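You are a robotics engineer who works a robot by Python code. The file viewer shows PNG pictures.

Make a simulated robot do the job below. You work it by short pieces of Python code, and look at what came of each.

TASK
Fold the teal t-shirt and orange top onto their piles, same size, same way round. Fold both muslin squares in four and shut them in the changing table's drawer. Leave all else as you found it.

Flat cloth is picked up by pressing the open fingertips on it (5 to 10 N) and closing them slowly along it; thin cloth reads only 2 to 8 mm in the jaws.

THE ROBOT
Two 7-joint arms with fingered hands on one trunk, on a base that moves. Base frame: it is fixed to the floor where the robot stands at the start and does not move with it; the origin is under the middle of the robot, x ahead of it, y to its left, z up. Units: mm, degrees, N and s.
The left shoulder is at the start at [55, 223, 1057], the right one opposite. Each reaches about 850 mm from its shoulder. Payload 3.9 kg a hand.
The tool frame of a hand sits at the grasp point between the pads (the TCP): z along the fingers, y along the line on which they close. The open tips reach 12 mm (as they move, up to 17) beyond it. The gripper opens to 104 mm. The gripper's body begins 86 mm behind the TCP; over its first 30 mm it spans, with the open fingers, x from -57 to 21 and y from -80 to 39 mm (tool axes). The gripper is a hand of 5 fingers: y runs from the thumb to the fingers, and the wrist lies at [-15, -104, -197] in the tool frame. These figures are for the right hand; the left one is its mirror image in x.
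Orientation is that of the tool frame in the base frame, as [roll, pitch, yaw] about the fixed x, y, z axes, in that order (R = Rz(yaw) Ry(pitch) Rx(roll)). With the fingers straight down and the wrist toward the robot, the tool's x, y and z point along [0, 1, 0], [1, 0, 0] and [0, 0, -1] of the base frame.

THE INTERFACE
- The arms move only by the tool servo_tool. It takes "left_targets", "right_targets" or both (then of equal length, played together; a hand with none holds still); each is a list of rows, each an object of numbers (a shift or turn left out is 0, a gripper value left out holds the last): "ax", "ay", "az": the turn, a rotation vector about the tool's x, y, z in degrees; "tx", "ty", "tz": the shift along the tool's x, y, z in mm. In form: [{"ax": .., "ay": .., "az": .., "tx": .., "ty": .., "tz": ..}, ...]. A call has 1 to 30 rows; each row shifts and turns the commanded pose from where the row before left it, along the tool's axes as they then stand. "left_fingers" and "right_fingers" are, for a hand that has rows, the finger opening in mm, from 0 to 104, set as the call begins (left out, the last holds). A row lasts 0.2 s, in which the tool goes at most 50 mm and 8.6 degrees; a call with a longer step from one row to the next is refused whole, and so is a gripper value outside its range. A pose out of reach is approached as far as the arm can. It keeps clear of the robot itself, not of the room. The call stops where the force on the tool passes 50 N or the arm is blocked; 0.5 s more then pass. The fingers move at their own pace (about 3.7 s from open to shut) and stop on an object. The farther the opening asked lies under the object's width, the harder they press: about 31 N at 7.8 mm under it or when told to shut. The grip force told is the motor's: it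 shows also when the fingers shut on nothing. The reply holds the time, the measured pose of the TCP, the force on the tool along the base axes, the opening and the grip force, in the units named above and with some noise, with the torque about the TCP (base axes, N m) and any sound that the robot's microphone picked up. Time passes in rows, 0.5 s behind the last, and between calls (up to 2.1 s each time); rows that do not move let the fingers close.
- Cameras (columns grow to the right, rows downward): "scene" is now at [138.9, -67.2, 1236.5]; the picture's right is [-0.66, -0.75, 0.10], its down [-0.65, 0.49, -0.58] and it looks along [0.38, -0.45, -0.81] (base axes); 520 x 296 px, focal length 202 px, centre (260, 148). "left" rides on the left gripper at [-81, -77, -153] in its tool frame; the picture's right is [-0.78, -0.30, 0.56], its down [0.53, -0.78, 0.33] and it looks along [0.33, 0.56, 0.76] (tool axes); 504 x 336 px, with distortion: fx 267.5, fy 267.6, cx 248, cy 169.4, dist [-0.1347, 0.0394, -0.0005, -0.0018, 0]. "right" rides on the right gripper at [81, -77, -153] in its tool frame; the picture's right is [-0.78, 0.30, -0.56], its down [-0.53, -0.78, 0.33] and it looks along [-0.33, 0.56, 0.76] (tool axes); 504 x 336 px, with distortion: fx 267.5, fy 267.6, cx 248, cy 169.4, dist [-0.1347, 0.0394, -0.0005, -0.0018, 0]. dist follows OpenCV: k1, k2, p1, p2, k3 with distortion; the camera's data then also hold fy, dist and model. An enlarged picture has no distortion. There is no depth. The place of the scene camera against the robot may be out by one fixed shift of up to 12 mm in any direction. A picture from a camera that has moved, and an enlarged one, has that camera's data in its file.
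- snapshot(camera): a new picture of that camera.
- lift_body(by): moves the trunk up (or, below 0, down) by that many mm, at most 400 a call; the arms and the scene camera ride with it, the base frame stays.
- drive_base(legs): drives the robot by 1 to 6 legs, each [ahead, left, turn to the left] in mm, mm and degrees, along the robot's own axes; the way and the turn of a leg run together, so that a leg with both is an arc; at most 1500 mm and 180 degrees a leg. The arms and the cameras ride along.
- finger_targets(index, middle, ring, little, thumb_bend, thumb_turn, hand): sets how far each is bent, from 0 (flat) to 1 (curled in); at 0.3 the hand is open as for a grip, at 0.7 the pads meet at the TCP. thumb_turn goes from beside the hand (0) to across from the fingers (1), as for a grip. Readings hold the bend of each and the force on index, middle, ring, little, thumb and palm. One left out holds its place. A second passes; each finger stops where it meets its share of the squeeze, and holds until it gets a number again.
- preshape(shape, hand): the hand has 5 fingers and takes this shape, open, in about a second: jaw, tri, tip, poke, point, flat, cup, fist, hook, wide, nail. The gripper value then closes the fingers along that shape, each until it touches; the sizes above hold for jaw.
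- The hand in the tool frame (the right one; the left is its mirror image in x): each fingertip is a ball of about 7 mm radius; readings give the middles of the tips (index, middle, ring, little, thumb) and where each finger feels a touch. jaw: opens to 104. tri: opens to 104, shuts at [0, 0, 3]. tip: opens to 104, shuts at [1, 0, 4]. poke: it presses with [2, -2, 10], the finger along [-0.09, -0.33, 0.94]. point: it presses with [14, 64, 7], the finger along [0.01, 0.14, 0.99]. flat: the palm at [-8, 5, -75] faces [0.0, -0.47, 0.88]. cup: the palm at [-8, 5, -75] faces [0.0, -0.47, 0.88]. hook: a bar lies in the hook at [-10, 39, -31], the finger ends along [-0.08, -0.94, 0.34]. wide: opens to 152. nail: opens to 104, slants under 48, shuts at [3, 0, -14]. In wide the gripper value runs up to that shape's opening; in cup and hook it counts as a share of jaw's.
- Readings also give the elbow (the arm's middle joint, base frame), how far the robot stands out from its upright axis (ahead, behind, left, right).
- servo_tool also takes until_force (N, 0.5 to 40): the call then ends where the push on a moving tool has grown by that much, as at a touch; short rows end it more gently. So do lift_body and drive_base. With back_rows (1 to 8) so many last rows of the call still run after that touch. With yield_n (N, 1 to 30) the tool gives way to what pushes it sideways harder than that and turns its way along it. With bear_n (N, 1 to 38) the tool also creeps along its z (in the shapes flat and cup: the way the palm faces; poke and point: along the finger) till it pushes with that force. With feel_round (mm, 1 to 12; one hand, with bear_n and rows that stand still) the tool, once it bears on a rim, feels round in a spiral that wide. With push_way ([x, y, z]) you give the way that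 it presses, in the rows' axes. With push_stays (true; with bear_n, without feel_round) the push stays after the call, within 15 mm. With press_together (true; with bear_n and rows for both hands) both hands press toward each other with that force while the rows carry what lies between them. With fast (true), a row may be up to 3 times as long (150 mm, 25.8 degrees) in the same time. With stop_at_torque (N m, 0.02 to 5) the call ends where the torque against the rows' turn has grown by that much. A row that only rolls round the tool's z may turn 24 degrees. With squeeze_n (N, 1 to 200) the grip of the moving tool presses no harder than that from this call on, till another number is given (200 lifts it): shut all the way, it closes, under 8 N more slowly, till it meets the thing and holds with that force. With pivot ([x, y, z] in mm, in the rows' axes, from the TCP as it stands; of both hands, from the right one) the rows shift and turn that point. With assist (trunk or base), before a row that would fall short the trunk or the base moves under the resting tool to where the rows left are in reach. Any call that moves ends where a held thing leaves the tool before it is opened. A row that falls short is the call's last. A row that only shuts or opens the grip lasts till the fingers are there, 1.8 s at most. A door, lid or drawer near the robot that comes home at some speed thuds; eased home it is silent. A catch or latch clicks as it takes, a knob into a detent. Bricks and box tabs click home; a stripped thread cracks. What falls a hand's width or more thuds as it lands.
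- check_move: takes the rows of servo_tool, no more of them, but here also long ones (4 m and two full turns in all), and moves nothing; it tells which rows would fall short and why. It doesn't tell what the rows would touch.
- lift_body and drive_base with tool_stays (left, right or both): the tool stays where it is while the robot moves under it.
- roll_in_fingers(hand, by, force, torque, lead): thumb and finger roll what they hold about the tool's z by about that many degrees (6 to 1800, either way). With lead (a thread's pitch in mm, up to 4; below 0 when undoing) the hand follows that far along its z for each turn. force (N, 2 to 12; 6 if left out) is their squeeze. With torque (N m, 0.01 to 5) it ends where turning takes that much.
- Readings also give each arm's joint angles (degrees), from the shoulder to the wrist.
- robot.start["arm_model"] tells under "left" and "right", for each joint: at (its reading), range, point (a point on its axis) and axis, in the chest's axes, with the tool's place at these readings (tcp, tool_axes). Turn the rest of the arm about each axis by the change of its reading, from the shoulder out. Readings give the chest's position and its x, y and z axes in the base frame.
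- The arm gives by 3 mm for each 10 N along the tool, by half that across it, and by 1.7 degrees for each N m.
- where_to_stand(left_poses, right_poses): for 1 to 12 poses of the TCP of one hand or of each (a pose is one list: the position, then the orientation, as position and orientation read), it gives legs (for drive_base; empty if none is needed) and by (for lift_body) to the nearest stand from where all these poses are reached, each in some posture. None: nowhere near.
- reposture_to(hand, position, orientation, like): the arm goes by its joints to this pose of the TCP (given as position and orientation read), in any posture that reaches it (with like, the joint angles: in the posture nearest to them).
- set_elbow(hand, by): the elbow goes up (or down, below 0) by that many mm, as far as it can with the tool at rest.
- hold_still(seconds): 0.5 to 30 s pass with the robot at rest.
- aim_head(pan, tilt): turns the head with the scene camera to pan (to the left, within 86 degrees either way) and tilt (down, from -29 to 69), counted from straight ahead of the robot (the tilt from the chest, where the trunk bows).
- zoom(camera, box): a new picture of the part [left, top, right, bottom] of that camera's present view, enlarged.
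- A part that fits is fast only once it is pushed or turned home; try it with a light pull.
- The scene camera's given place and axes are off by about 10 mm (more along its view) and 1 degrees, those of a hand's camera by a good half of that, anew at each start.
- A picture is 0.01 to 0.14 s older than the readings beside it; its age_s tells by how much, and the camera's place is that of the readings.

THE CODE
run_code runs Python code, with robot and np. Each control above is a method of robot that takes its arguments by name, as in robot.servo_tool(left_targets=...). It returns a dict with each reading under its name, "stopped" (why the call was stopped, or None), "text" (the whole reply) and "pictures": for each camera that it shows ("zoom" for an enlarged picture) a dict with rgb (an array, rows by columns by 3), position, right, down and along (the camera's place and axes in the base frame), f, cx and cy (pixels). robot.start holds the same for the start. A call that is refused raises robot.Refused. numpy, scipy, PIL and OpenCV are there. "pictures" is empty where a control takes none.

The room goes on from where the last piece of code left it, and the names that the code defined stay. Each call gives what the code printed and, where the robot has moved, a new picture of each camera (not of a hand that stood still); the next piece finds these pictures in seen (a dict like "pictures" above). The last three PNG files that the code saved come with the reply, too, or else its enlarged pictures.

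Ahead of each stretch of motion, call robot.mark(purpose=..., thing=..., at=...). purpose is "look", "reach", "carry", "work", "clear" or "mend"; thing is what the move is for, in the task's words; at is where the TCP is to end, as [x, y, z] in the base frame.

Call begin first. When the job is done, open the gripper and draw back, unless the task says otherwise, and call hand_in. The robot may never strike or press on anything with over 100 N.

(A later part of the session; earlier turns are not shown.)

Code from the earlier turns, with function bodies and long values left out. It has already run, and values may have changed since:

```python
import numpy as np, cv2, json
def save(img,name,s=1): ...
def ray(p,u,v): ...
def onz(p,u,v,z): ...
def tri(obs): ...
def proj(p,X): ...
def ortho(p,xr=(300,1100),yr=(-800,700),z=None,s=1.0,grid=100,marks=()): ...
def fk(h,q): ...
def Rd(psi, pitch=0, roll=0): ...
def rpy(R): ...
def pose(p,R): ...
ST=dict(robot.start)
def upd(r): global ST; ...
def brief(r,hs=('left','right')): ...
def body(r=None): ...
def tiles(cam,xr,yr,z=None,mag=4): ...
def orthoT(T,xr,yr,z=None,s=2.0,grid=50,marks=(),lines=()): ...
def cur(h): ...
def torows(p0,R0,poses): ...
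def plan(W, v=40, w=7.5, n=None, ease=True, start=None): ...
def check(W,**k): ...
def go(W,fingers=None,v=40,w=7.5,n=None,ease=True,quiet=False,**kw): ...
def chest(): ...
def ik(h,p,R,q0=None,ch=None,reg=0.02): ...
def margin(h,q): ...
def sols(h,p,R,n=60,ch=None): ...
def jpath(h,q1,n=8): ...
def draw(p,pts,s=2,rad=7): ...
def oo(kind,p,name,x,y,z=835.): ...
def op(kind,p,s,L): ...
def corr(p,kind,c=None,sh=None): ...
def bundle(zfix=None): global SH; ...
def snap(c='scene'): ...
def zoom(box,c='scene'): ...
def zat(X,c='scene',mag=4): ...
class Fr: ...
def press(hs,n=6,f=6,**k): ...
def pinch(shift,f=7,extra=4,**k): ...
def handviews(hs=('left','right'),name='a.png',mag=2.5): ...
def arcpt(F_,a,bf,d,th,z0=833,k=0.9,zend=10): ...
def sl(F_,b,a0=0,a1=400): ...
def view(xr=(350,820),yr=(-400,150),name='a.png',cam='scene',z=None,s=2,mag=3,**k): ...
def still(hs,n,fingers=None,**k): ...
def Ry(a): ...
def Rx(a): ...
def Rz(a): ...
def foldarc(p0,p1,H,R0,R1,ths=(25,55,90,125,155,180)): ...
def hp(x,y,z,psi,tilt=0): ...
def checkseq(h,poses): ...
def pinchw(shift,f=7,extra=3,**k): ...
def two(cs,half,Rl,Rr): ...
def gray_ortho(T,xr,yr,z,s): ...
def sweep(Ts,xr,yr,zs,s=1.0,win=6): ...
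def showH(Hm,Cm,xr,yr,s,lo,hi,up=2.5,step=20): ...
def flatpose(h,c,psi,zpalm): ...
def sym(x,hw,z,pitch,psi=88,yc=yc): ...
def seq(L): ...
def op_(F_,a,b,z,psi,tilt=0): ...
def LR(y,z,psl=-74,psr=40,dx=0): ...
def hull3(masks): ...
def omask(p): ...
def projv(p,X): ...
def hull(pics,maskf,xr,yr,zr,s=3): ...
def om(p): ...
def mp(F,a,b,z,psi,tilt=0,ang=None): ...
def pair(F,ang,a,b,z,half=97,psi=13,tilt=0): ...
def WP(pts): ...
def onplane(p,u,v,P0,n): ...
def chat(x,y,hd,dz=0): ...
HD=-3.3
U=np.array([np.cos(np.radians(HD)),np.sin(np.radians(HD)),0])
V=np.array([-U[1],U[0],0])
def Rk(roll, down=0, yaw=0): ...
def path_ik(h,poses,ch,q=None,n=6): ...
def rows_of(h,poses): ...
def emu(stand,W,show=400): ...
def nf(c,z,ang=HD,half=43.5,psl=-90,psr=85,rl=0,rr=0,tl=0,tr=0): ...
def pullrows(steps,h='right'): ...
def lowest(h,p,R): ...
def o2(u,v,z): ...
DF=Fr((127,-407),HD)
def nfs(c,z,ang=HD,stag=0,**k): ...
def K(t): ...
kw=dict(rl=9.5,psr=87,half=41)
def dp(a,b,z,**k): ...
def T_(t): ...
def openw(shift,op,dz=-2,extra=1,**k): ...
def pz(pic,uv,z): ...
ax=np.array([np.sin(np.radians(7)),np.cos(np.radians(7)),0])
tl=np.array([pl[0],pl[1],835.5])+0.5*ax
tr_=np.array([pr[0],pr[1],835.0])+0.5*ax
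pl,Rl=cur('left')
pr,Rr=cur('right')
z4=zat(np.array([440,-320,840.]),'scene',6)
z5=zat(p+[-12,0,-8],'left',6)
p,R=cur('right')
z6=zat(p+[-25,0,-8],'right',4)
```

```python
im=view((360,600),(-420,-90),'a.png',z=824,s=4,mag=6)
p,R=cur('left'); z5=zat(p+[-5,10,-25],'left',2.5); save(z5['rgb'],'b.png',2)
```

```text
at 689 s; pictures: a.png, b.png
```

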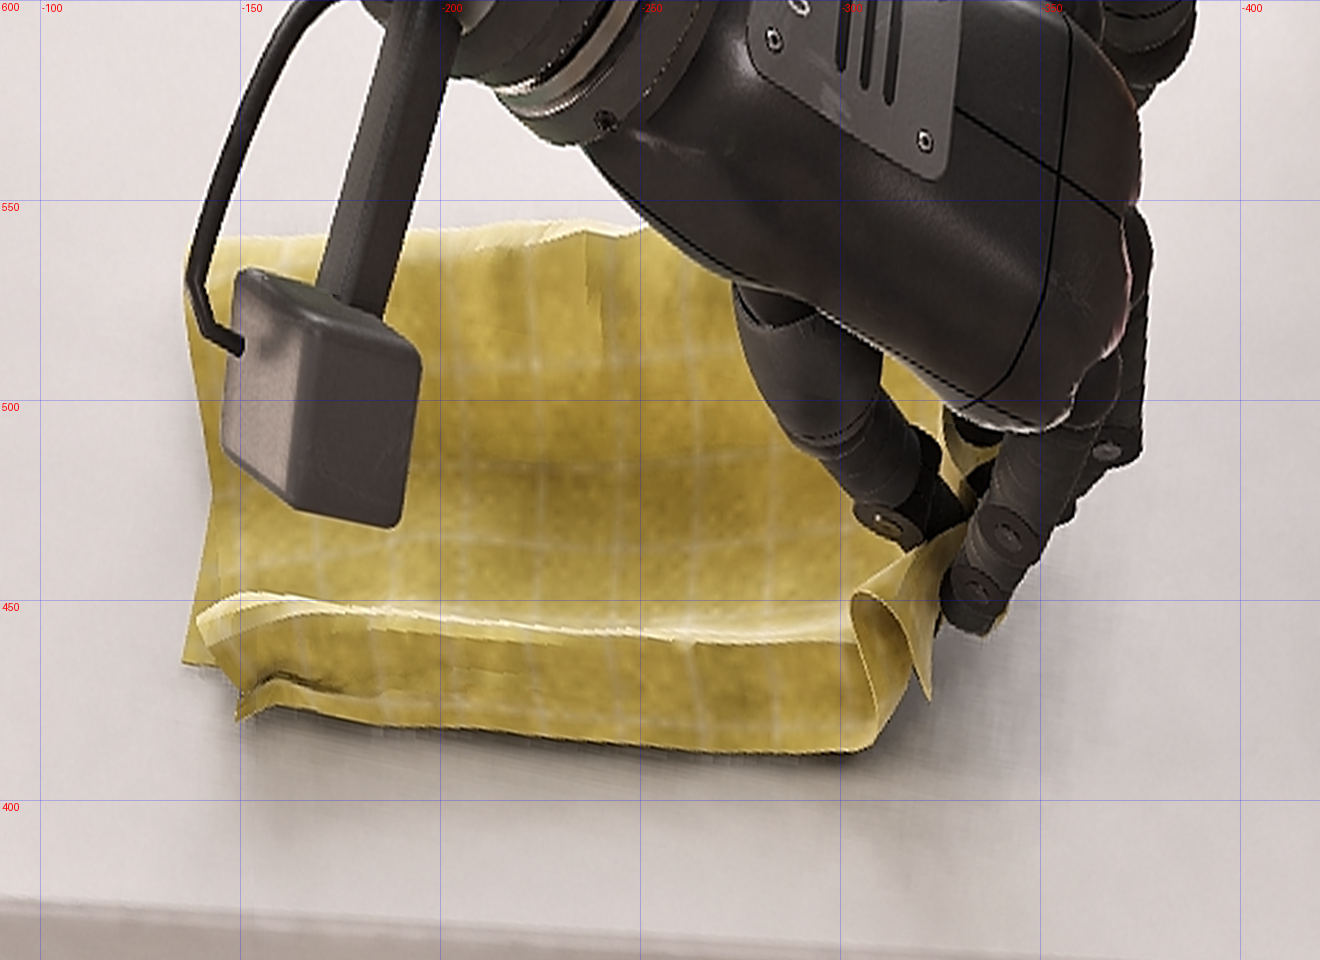

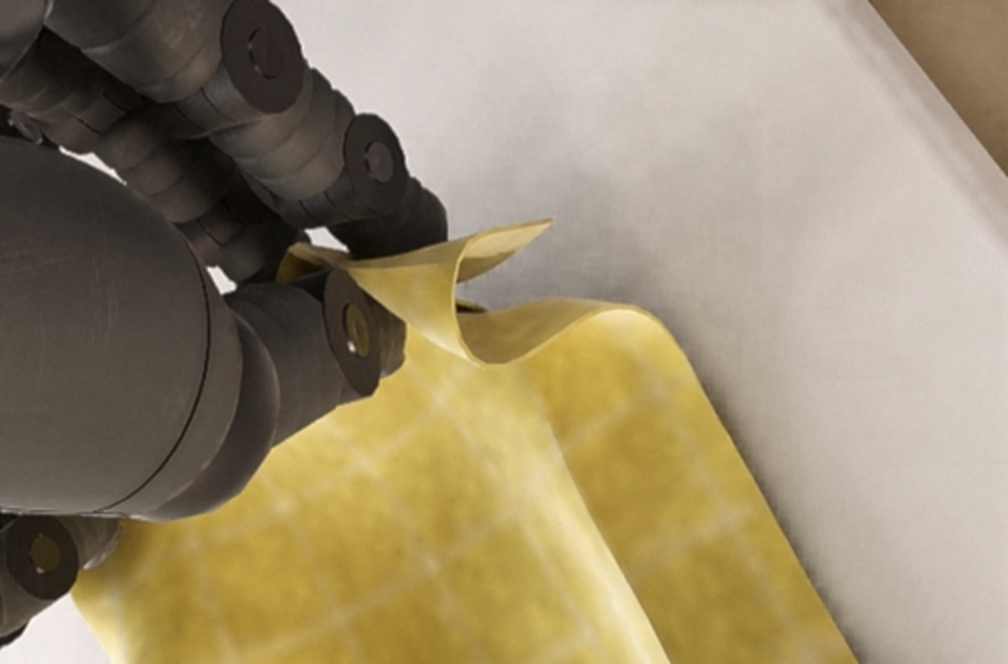

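```python
body()
print({k:ST[k] for k in ST if 'stand' in k or 'chest' in k or 'robot' in k})
print('pink corners in drawer frame:')
def toDF(p):
    d=np.array(p[:2],float)-[127,-407]; return round(float(d@U[:2]),1),round(float(d@V[:2]),1)
for p in [(258,-411),(165,-378),(143,-368),(172,-261),(293,-303)]: print(p,toDF(p))
def Wof(L): return {'left':[l[0] for l in L],'right':[l[1] for l in L]}
lay=[dp(108,-185,1040),dp(108,-185,905),dp(108,-150,868),dp(108,-95,830),dp(108,-30,800),dp(108,40,783),dp(108,-30,770,**T_(6)),dp(108,-120,718,**T_(4))]
for dy in [0,-60,-100,-140]:
    st=(-55+dy*0.058,-343+dy,-3.4)
    print(st, emu(st,Wof(lay),500)); print()
```

```text
{'trunk travel left (down, up)': [-335.0, 56.0], 'robot x, y, heading': [-54.9, -343.4, -3.4], 'stands out': [630.0, 340.0, 440.0, 310.0], 'chest position': [-78.0, -337.7, 1221.7], 'chest axes': [[0.9981, -0.0605, -0.0148], [0.0605, 0.9982, -0.0006], [0.0149, -0.0003, 0.9999]], 'head pan, tilt': [-7.9, 61.9]}
{'robot x, y, heading': [-54.9, -343.4, -3.4], 'stands out': [630.0, 340.0, 440.0, 310.0], 'chest position': [-78.0, -337.7, 1221.7], 'chest axes': [[0.9981, -0.0605, -0.0148], [0.0605, 0.9982, -0.0006], [0.0149, -0.0003, 0.9999]]}
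pink corners in drawer frame:
(258, -411) (131.0, 3.5)
(165, -378) (36.3, 31.1)
(143, -368) (13.7, 39.9)
(172, -261) (36.5, 148.3)
(293, -303) (159.7, 113.4)
(-55.0, -343, -3.4) every row is in reach

(-58.48, -403, -3.4) every row is in reach

(-60.8, -443, -3.4) every row is in reach

(-63.120000000000005, -483, -3.4) every row is in reach
at 689 s; pictures: scene
```

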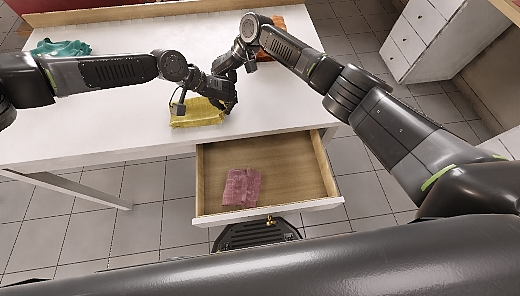

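```python
pl,Rl=cur('left');pr,Rr=cur('right')
L=[nf((476,-318),930,-6,**kw),nf((468,-300),1000,-5,**kw),nf((440,-320),1058,HD,**kw)]
W=Wof(L)
r=check(W,v=25)
if 'every row' in r['text']:
    robot.mark(purpose='carry',thing='yellow muslin square',at=DF(108,-185,905).round().tolist())
    r=go(W,v=18)
    z4=zat(np.array([440,-310,950.]),'scene',2.2); save(z4['rgb'],'a.png',2)
    handviews(name='b.png',mag=1.5)
```

```text
11 rows: every row is in reach
left fingertips at the last pose, as now bent (base frame): [[391.0, -318.0, 1053.0], [411.0, -321.0, 1055.0], [426.0, -318.0, 1063.0], [439.0, -322.0, 1078.0], [402.0, -310.0, 1056.0]]
right fingertips at the last pose, as now bent (base frame): [[475.0, -309.0, 1053.0], [492.0, -317.0, 1055.0], [509.0, -323.0, 1058.0], [524.0, -323.0, 1070.0], [479.0, -322.0, 1058.0]]
t=692.7 stop=None
 l p=[398.4, -316.8, 1058.5] o=[179.9, -9.6, -3.1] F=[0.8, -1.0, 0.3] open=0.0 gf=13.7 q=[110, 38, -109, 103, 117, -44, -38] el=[241.0, 52.0, 1303.0]
 r p=[480.7, -321.7, 1058.1] o=[-179.9, -0.1, 173.4] F=[-1.3, -0.5, -0.5] open=1.0 gf=31.3 q=[78, 8, -57, 65, 86, -81, -37] el=[264.0, -613.0, 1158.0]
 left joints allow a turn about the tool's z of: [90.0, -20.0]
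 right joints allow a turn about the tool's z of: [90.0, -40.0]
at 693 s; pictures: scene, right, left, a.png, b.png
```

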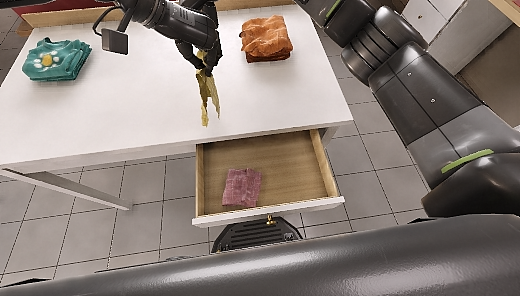

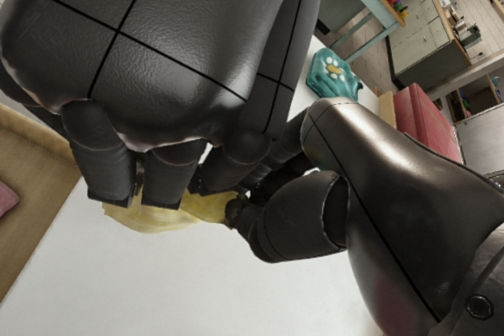

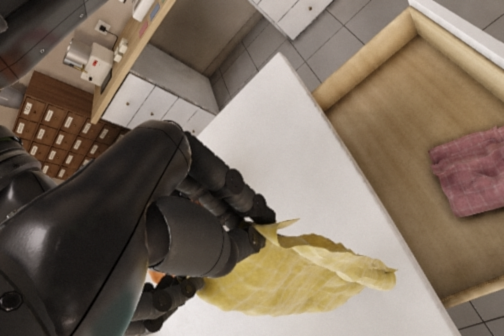

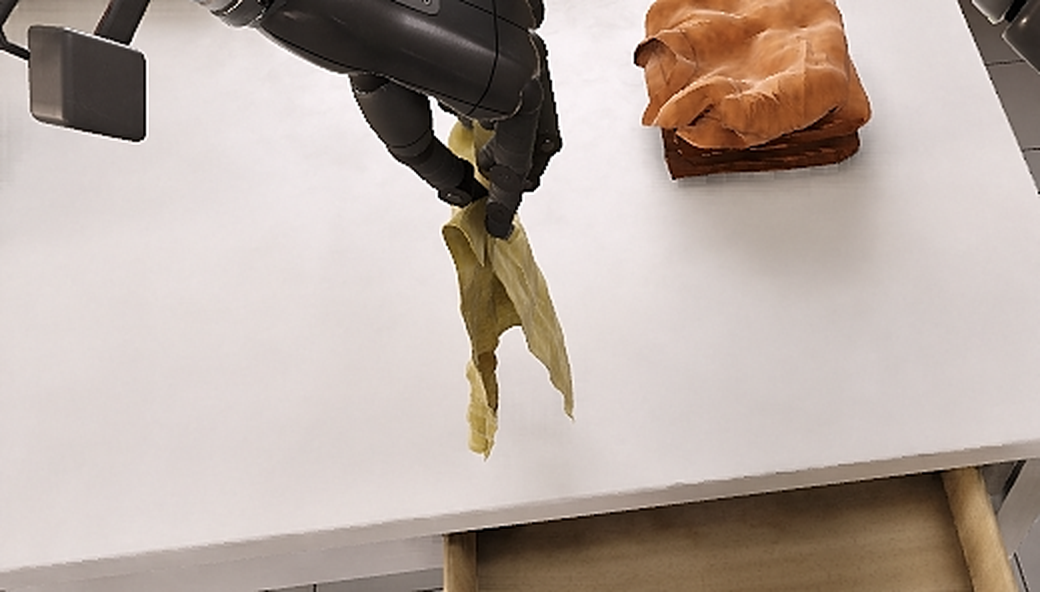

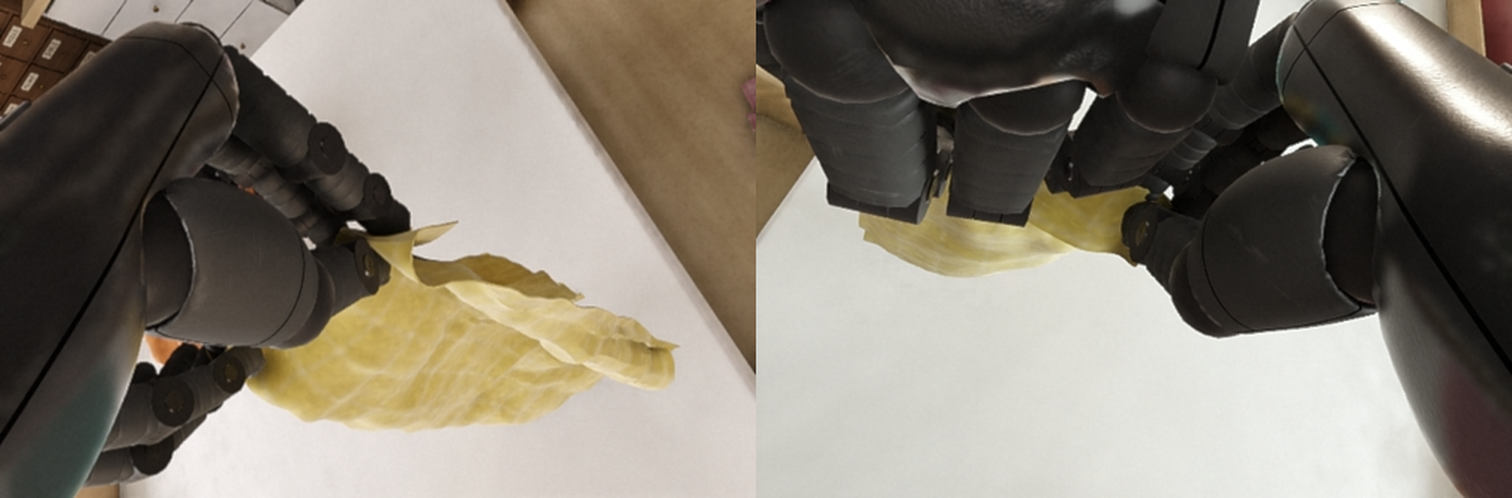

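```python
s1=zat(np.array([420,-325,930.]),'scene',3.6); save(s1['rgb'],'a.png',2)
l1=zat(np.array([400,-325,900.]),'left',3); r1=zat(np.array([440,-335,900.]),'right',3)
save(np.hstack([l1['rgb'],r1['rgb']]),'b.png',1.6)
s2=zat(np.array([400,-320,1035.]),'scene',6); save(s2['rgb'],'c.png',2)
```

```text
at 694 s; pictures: a.png, b.png, c.png
```

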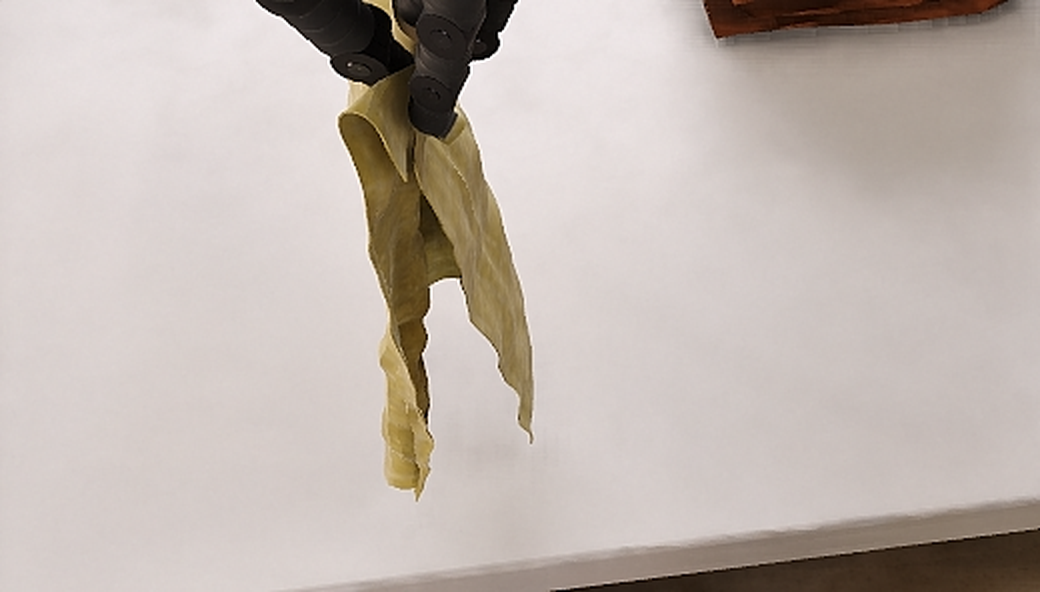

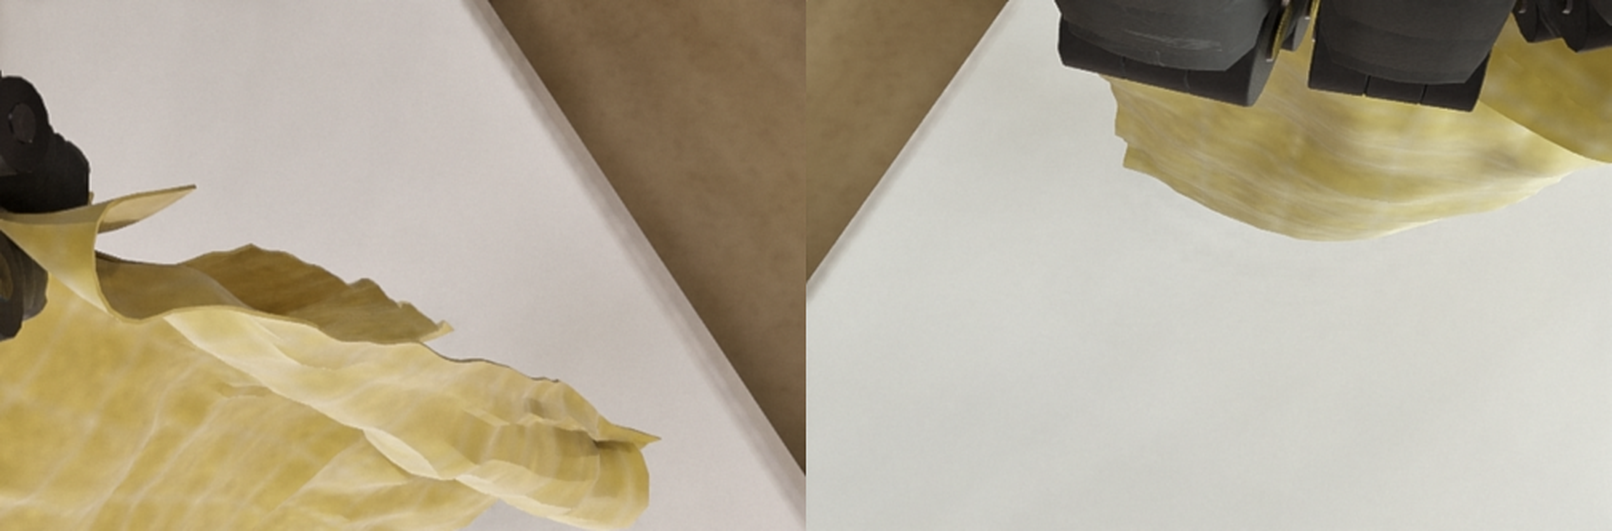

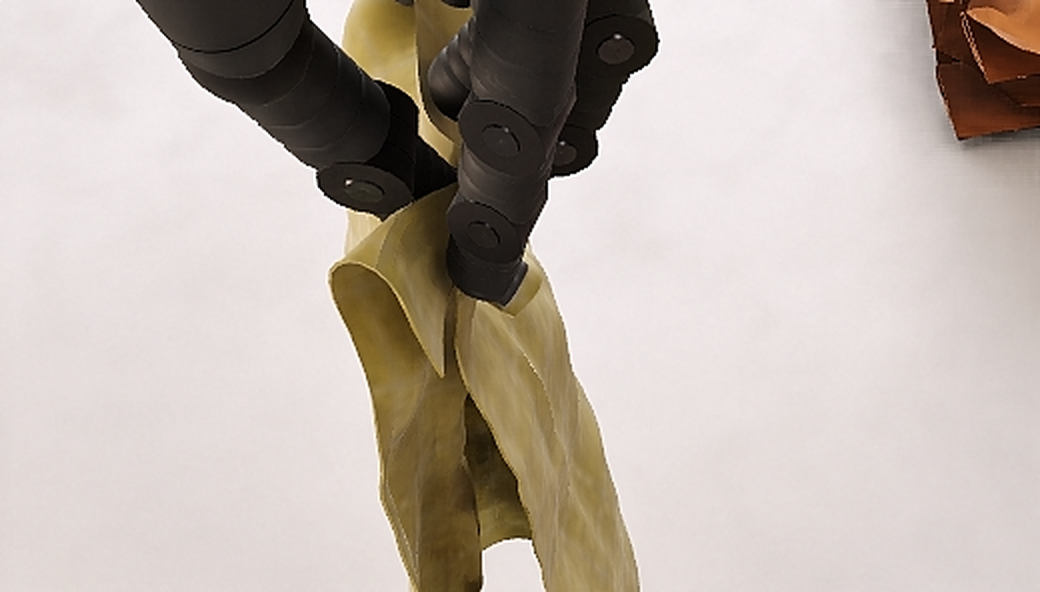

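```python
print('bottom layer corner',tri([(s1,531/2,443/2),(l1,453/1.6,327/1.6),(r1,(1123-806)/1.6,166/1.6)]))
print('bottom layer corner',tri([(s1,531/2,443/2),(l1,453/1.6,327/1.6)]))
print('top layer corner',tri([(s1,418/2,500/2),(l1,660/1.6,438/1.6)]))
print('top layer upper corner',tri([(s1,406/2,181/2),(l1,195/1.6,186/1.6)]))
for z in [835,845,855,865]: print('crease bottom',onz(s1,445/2,278/2,z).round())
print(cur('left')[0],cur('right')[0])
```

```text
bottom layer corner (array([ 411.8, -313. ,  842.8]), [0.3, 1.1, 1.3])
bottom layer corner (array([ 413.2, -312.7,  841.1]), [0.3, 0.3])
top layer corner (array([ 376.6, -264.2,  864.8]), [1.0, 1.0])
top layer upper corner (array([ 370. , -304.8, 1045.7]), [0.8, 0.8])
crease bottom [ 522. -283.  835.]
crease bottom [ 513. -284.  845.]
crease bottom [ 504. -286.  855.]
crease bottom [ 495. -287.  865.]
[ 398.4 -316.8 1058.5] [ 480.7 -321.7 1058.1]
at 694 s; pictures: none, as the robot has not moved
```

```python
L=[dp(250,10,1062),dp(135,-130,1060),dp(108,-185,1020),dp(108,-190,935)]
W=Wof(L)
r=check(W,v=30)
if 'every row' in r['text']:
    r=go(W,v=24)
    z4=zat(DF(108,-170,800),'scene',2.2); save(z4['rgb'],'a.png',2)
    handviews(name='b.png',mag=1.3)
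```

```text
19 rows: every row is in reach
left fingertips at the last pose, as now bent (base frame): [[173.0, -599.0, 930.0], [195.0, -604.0, 931.0], [210.0, -601.0, 939.0], [222.0, -605.0, 954.0], [185.0, -592.0, 932.0]]
right fingertips at the last pose, as now bent (base frame): [[260.0, -593.0, 929.0], [277.0, -601.0, 931.0], [294.0, -607.0, 934.0], [309.0, -606.0, 946.0], [264.0, -606.0, 934.0]]
t=700.2 stop=None
 l p=[182.3, -600.5, 934.7] o=[-180.0, -9.5, -3.6] F=[0.3, -0.6, 0.5] open=0.0 gf=13.8 q=[80, -10, -98, 101, 53, -56, 27] el=[281.0, -211.0, 1157.0]
 r p=[266.7, -605.3, 934.2] o=[179.9, -0.1, 173.8] F=[-1.1, -0.6, -0.4] open=1.0 gf=31.0 q=[37, 70, -44, 116, 102, -68, -53] el=[14.0, -870.0, 1127.0]
 left joints allow a turn about the tool's z of: [70.0, -60.0]
 right joints allow a turn about the tool's z of: [90.0, -160.0]
at 700 s; pictures: scene, right, left, a.png, b.png
```

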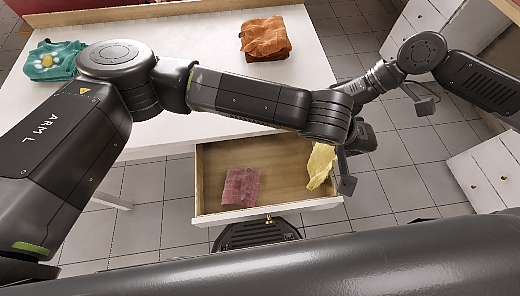

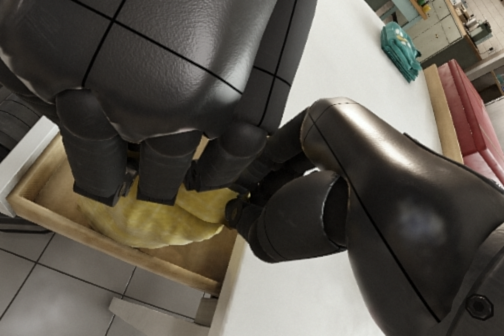

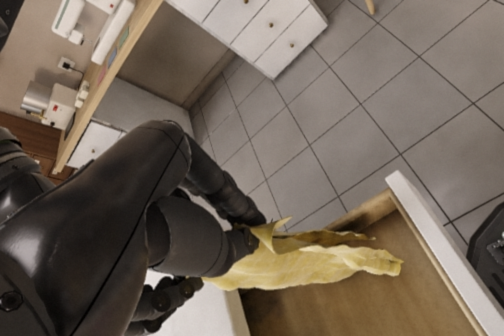

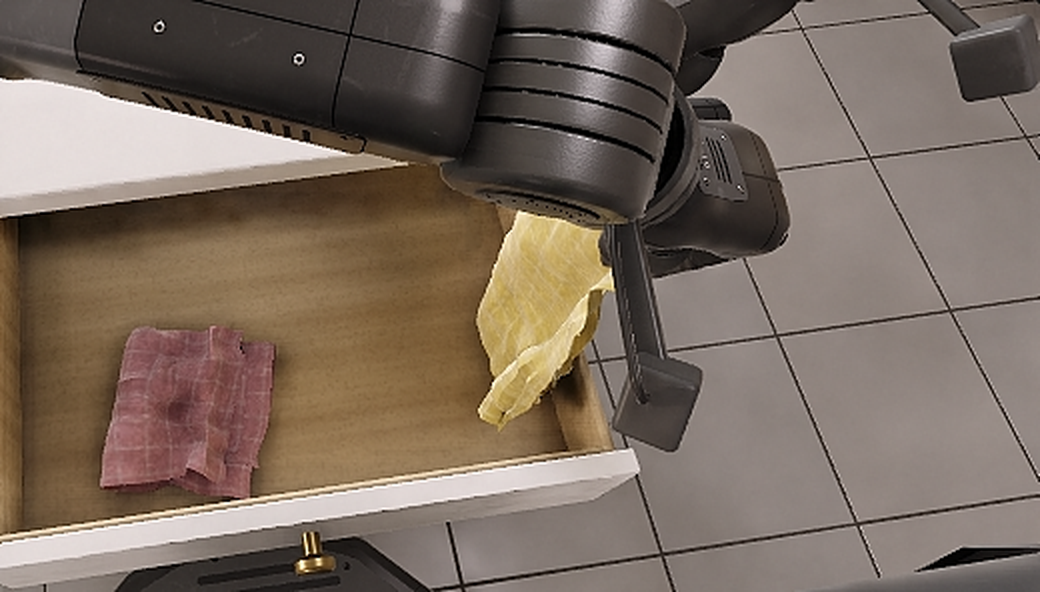

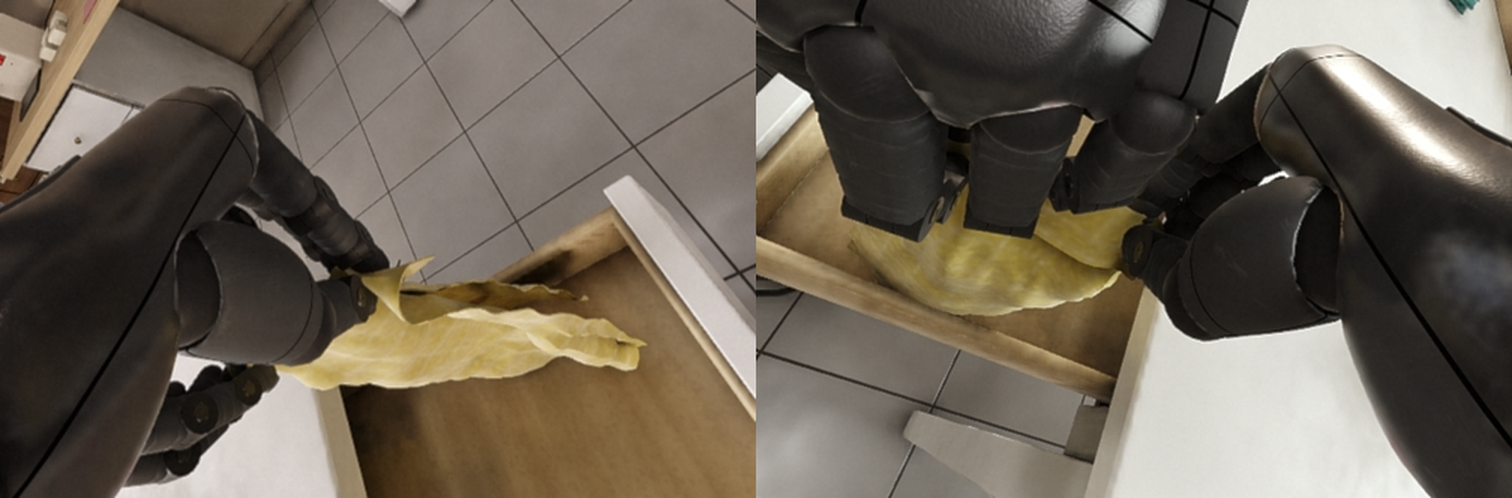

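```python
L=[dp(108,b,z) for b,z in [(-184,912),(-160,891),(-120,863),(-75,831),(-25,803),(12,788),(30,784)]]
W=Wof(L)
r=check(W,v=30)
if 'every row' in r['text']:
    robot.mark(purpose='work',thing='yellow muslin square',at=DF(108,30,784).round().tolist())
    r=go(W,v=17)
    z4=zat(DF(108,-80,710),'scene',3.5); save(z4['rgb'],'a.png',2)
    handviews(name='b.png',mag=1.3)
    view((100,400),(-640,-340),'c.png',z=705,s=3)
```

```text
12 rows: every row is in reach
left fingertips at the last pose, as now bent (base frame): [[193.0, -381.0, 780.0], [207.0, -387.0, 779.0], [223.0, -382.0, 789.0], [236.0, -385.0, 803.0], [203.0, -374.0, 782.0]]
right fingertips at the last pose, as now bent (base frame): [[271.0, -373.0, 779.0], [288.0, -381.0, 781.0], [305.0, -387.0, 784.0], [320.0, -387.0, 796.0], [275.0, -386.0, 784.0]]
t=705.7 stop=None
 l p=[196.4, -379.8, 783.6] o=[180.0, -9.3, -3.1] F=[-0.1, -0.4, -0.1] open=0.0 gf=14.2 q=[54, 31, -102, 119, 32, -45, 10] el=[213.0, 21.0, 1045.0]
 r p=[277.3, -386.3, 783.3] o=[-180.0, 0.0, 173.8] F=[-0.5, -0.9, -0.6] open=1.0 gf=31.4 q=[34, 32, -62, 105, 63, -60, -33] el=[98.0, -734.0, 985.0]
 left joints allow a turn about the tool's z of: [90.0, -110.0]
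 right joints allow a turn about the tool's z of: [90.0, -180.0]
at 706 s; pictures: scene, right, left, a.png, b.png, c.png
```

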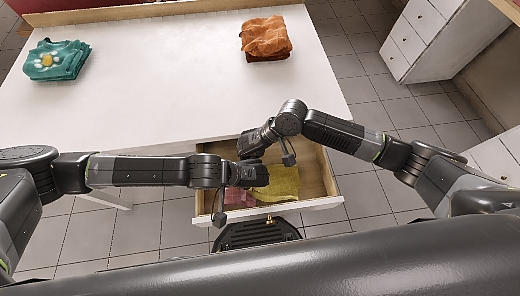

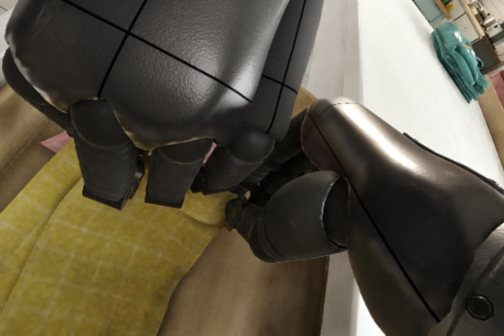

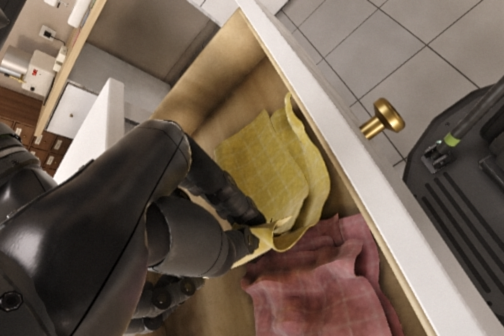

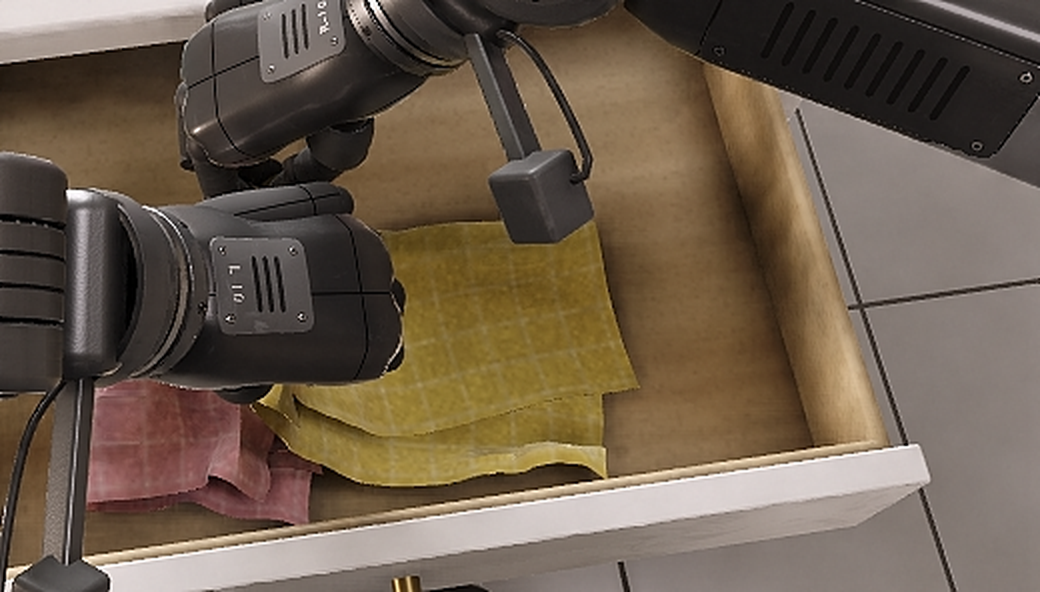

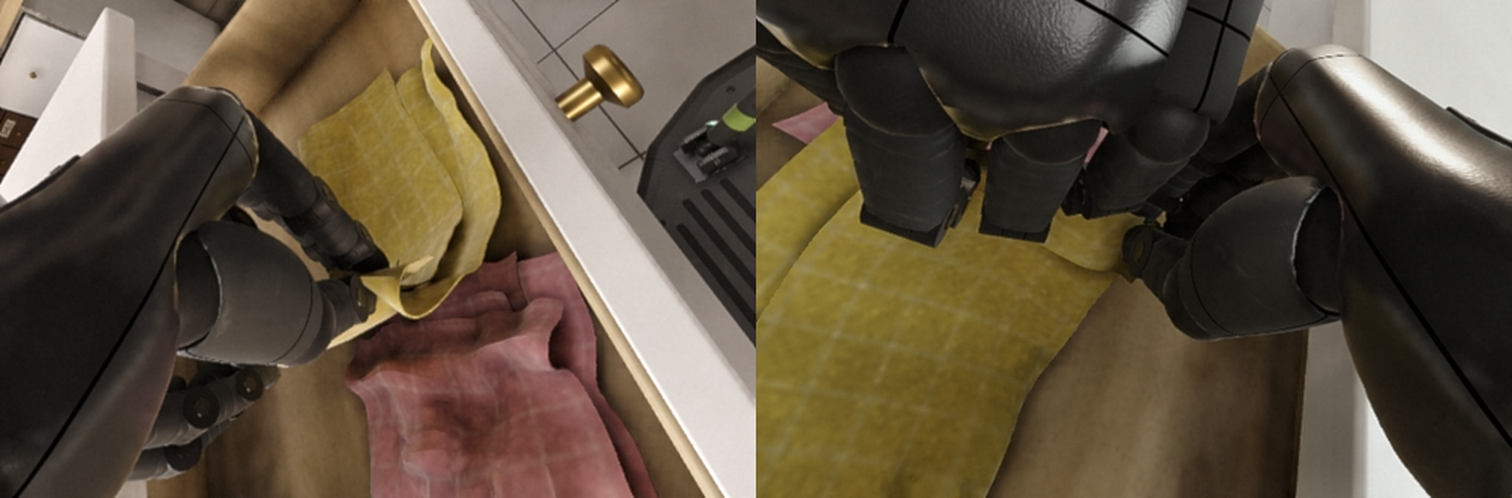

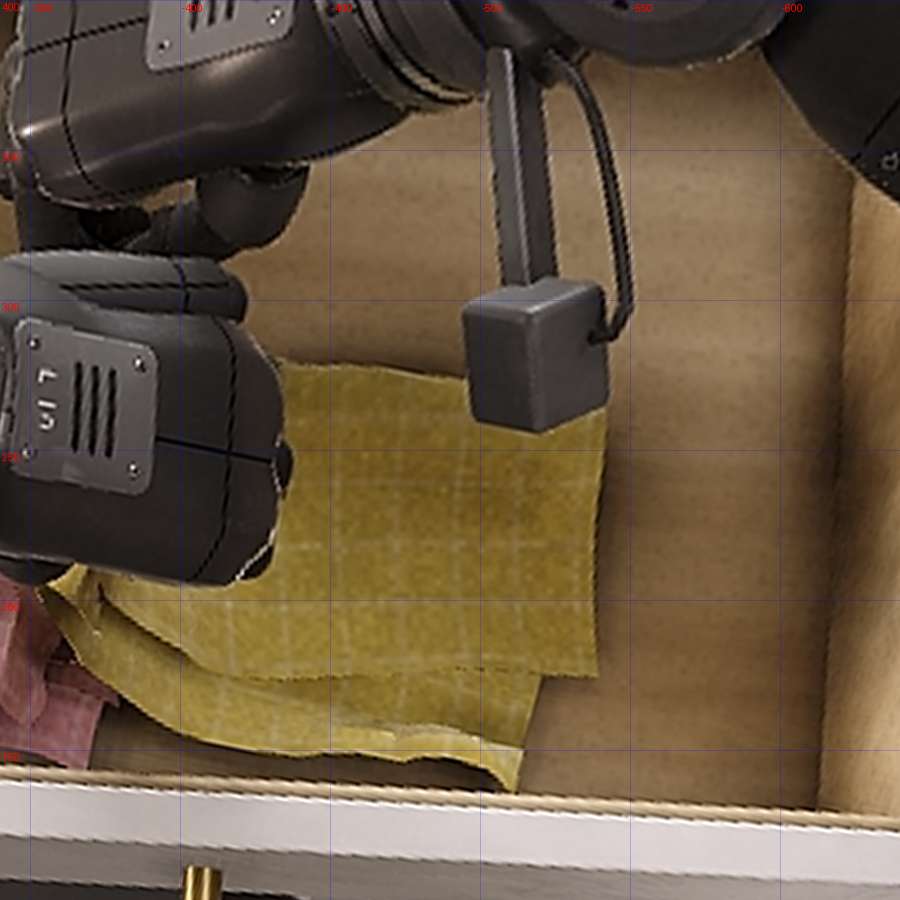

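```python
def dq(a,b,z,ang,t=0): return nf(DF(a,b,z)[:2],z,ang,**T_(t))
L=[dq(106,-10,791,-4,-5),dq(102,-48,781,-6,-10),dq(98,-77,758,-8,-10),dq(95,-95,735,-10,-7),dq(94,-88,721,-10,0)]
W=Wof(L)
r=check(W,v=20)
if 'every row' in r['text']:
    robot.mark(purpose='work',thing='yellow muslin square',at=DF(94,-88,721).round().tolist())
    r=go(W,v=13)
    z4=zat(DF(90,-70,710),'scene',4.5); save(z4['rgb'],'a.png',2)
    handviews(name='b.png',mag=1.6)
```

```text
11 rows: every row is in reach
left fingertips at the last pose, as now bent (base frame): [[172.0, -494.0, 717.0], [185.0, -502.0, 716.0], [202.0, -498.0, 726.0], [214.0, -503.0, 740.0], [183.0, -488.0, 720.0]]
right fingertips at the last pose, as now bent (base frame): [[252.0, -494.0, 716.0], [268.0, -504.0, 718.0], [283.0, -511.0, 721.0], [298.0, -513.0, 733.0], [254.0, -507.0, 721.0]]
t=709.5 stop=None
 l p=[175.0, -494.1, 721.4] o=[180.0, -9.5, -10.2] F=[-0.1, -0.4, 0.9] open=0.0 gf=13.6 q=[49, 9, -105, 96, 34, -40, 4] el=[216.0, -98.0, 1002.0]
 r p=[255.8, -507.2, 721.4] o=[-179.9, 0.1, 167.1] F=[-0.5, -0.5, 0.5] open=1.0 gf=31.1 q=[22, 48, -57, 102, 71, -47, -47] el=[26.0, -799.0, 1008.0]
 left joints allow a turn about the tool's z of: [90.0, -80.0]
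 right joints allow a turn about the tool's z of: [90.0, -180.0]
at 709 s; pictures: scene, right, left, a.png, b.png
```

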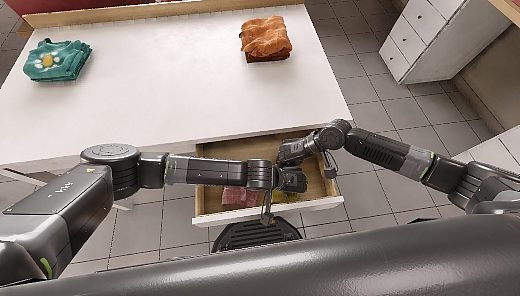

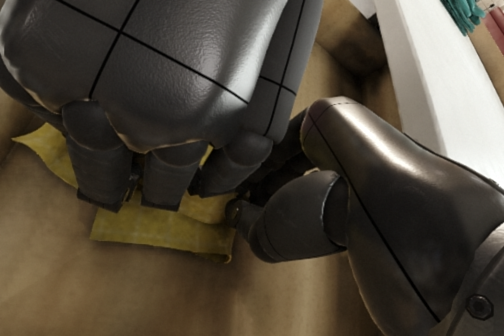

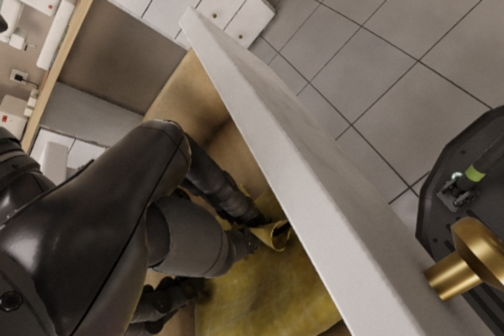

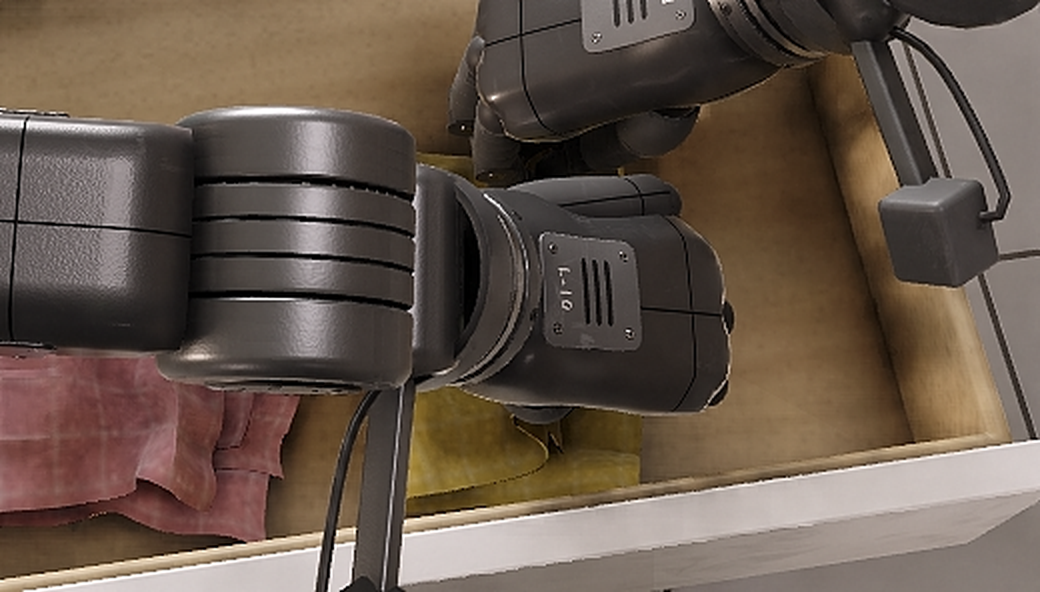

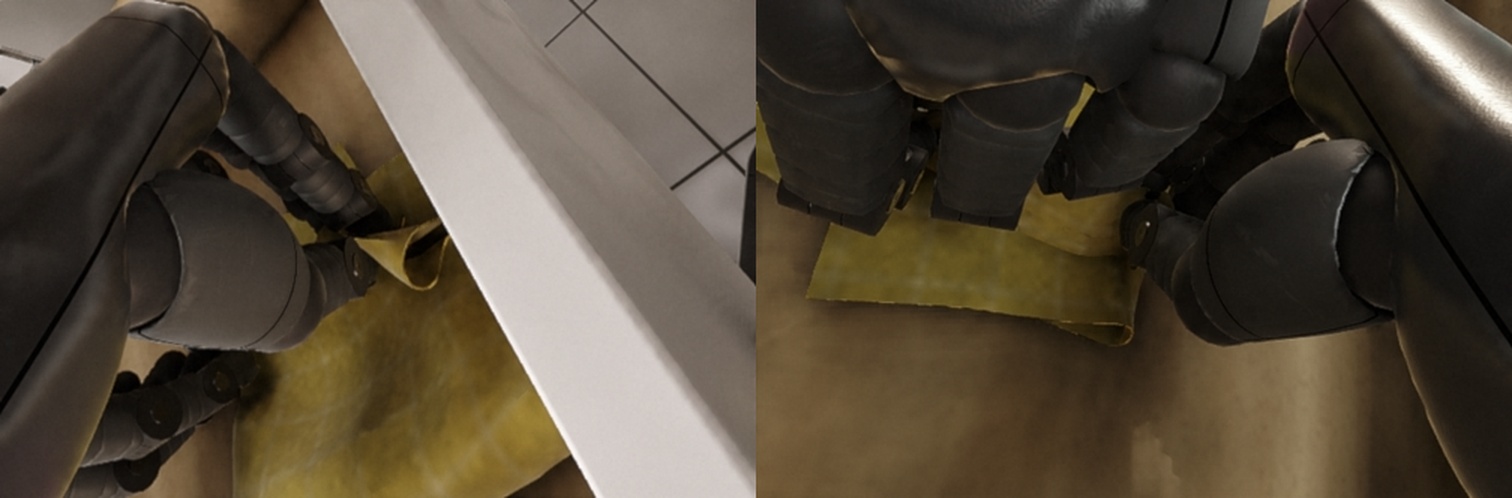

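```python
view((120,300),(-570,-400),'a.png',cam='right',z=704,s=5,mag=3)
view((120,300),(-570,-400),'b.png',cam='left',z=708,s=5,mag=3)
view((110,310),(-570,-370),'c.png',cam='scene',z=706,s=5,mag=6)
for h in ['left','right']:
    p,R=cur(h); print(h,(p+np.array(ST[h+'_fingertips'])@R.T).round(1).tolist())
```

```text
left [[172.2, -494.7, 718.2], [185.4, -502.2, 716.1], [202.6, -500.1, 725.7], [214.4, -503.6, 741.1], [183.7, -488.9, 719.4]]
right [[251.8, -494.5, 715.7], [268.0, -504.0, 718.2], [283.2, -511.8, 720.9], [299.2, -512.5, 733.8], [254.3, -507.2, 722.1]]
at 709 s; pictures: a.png, b.png, c.png
```

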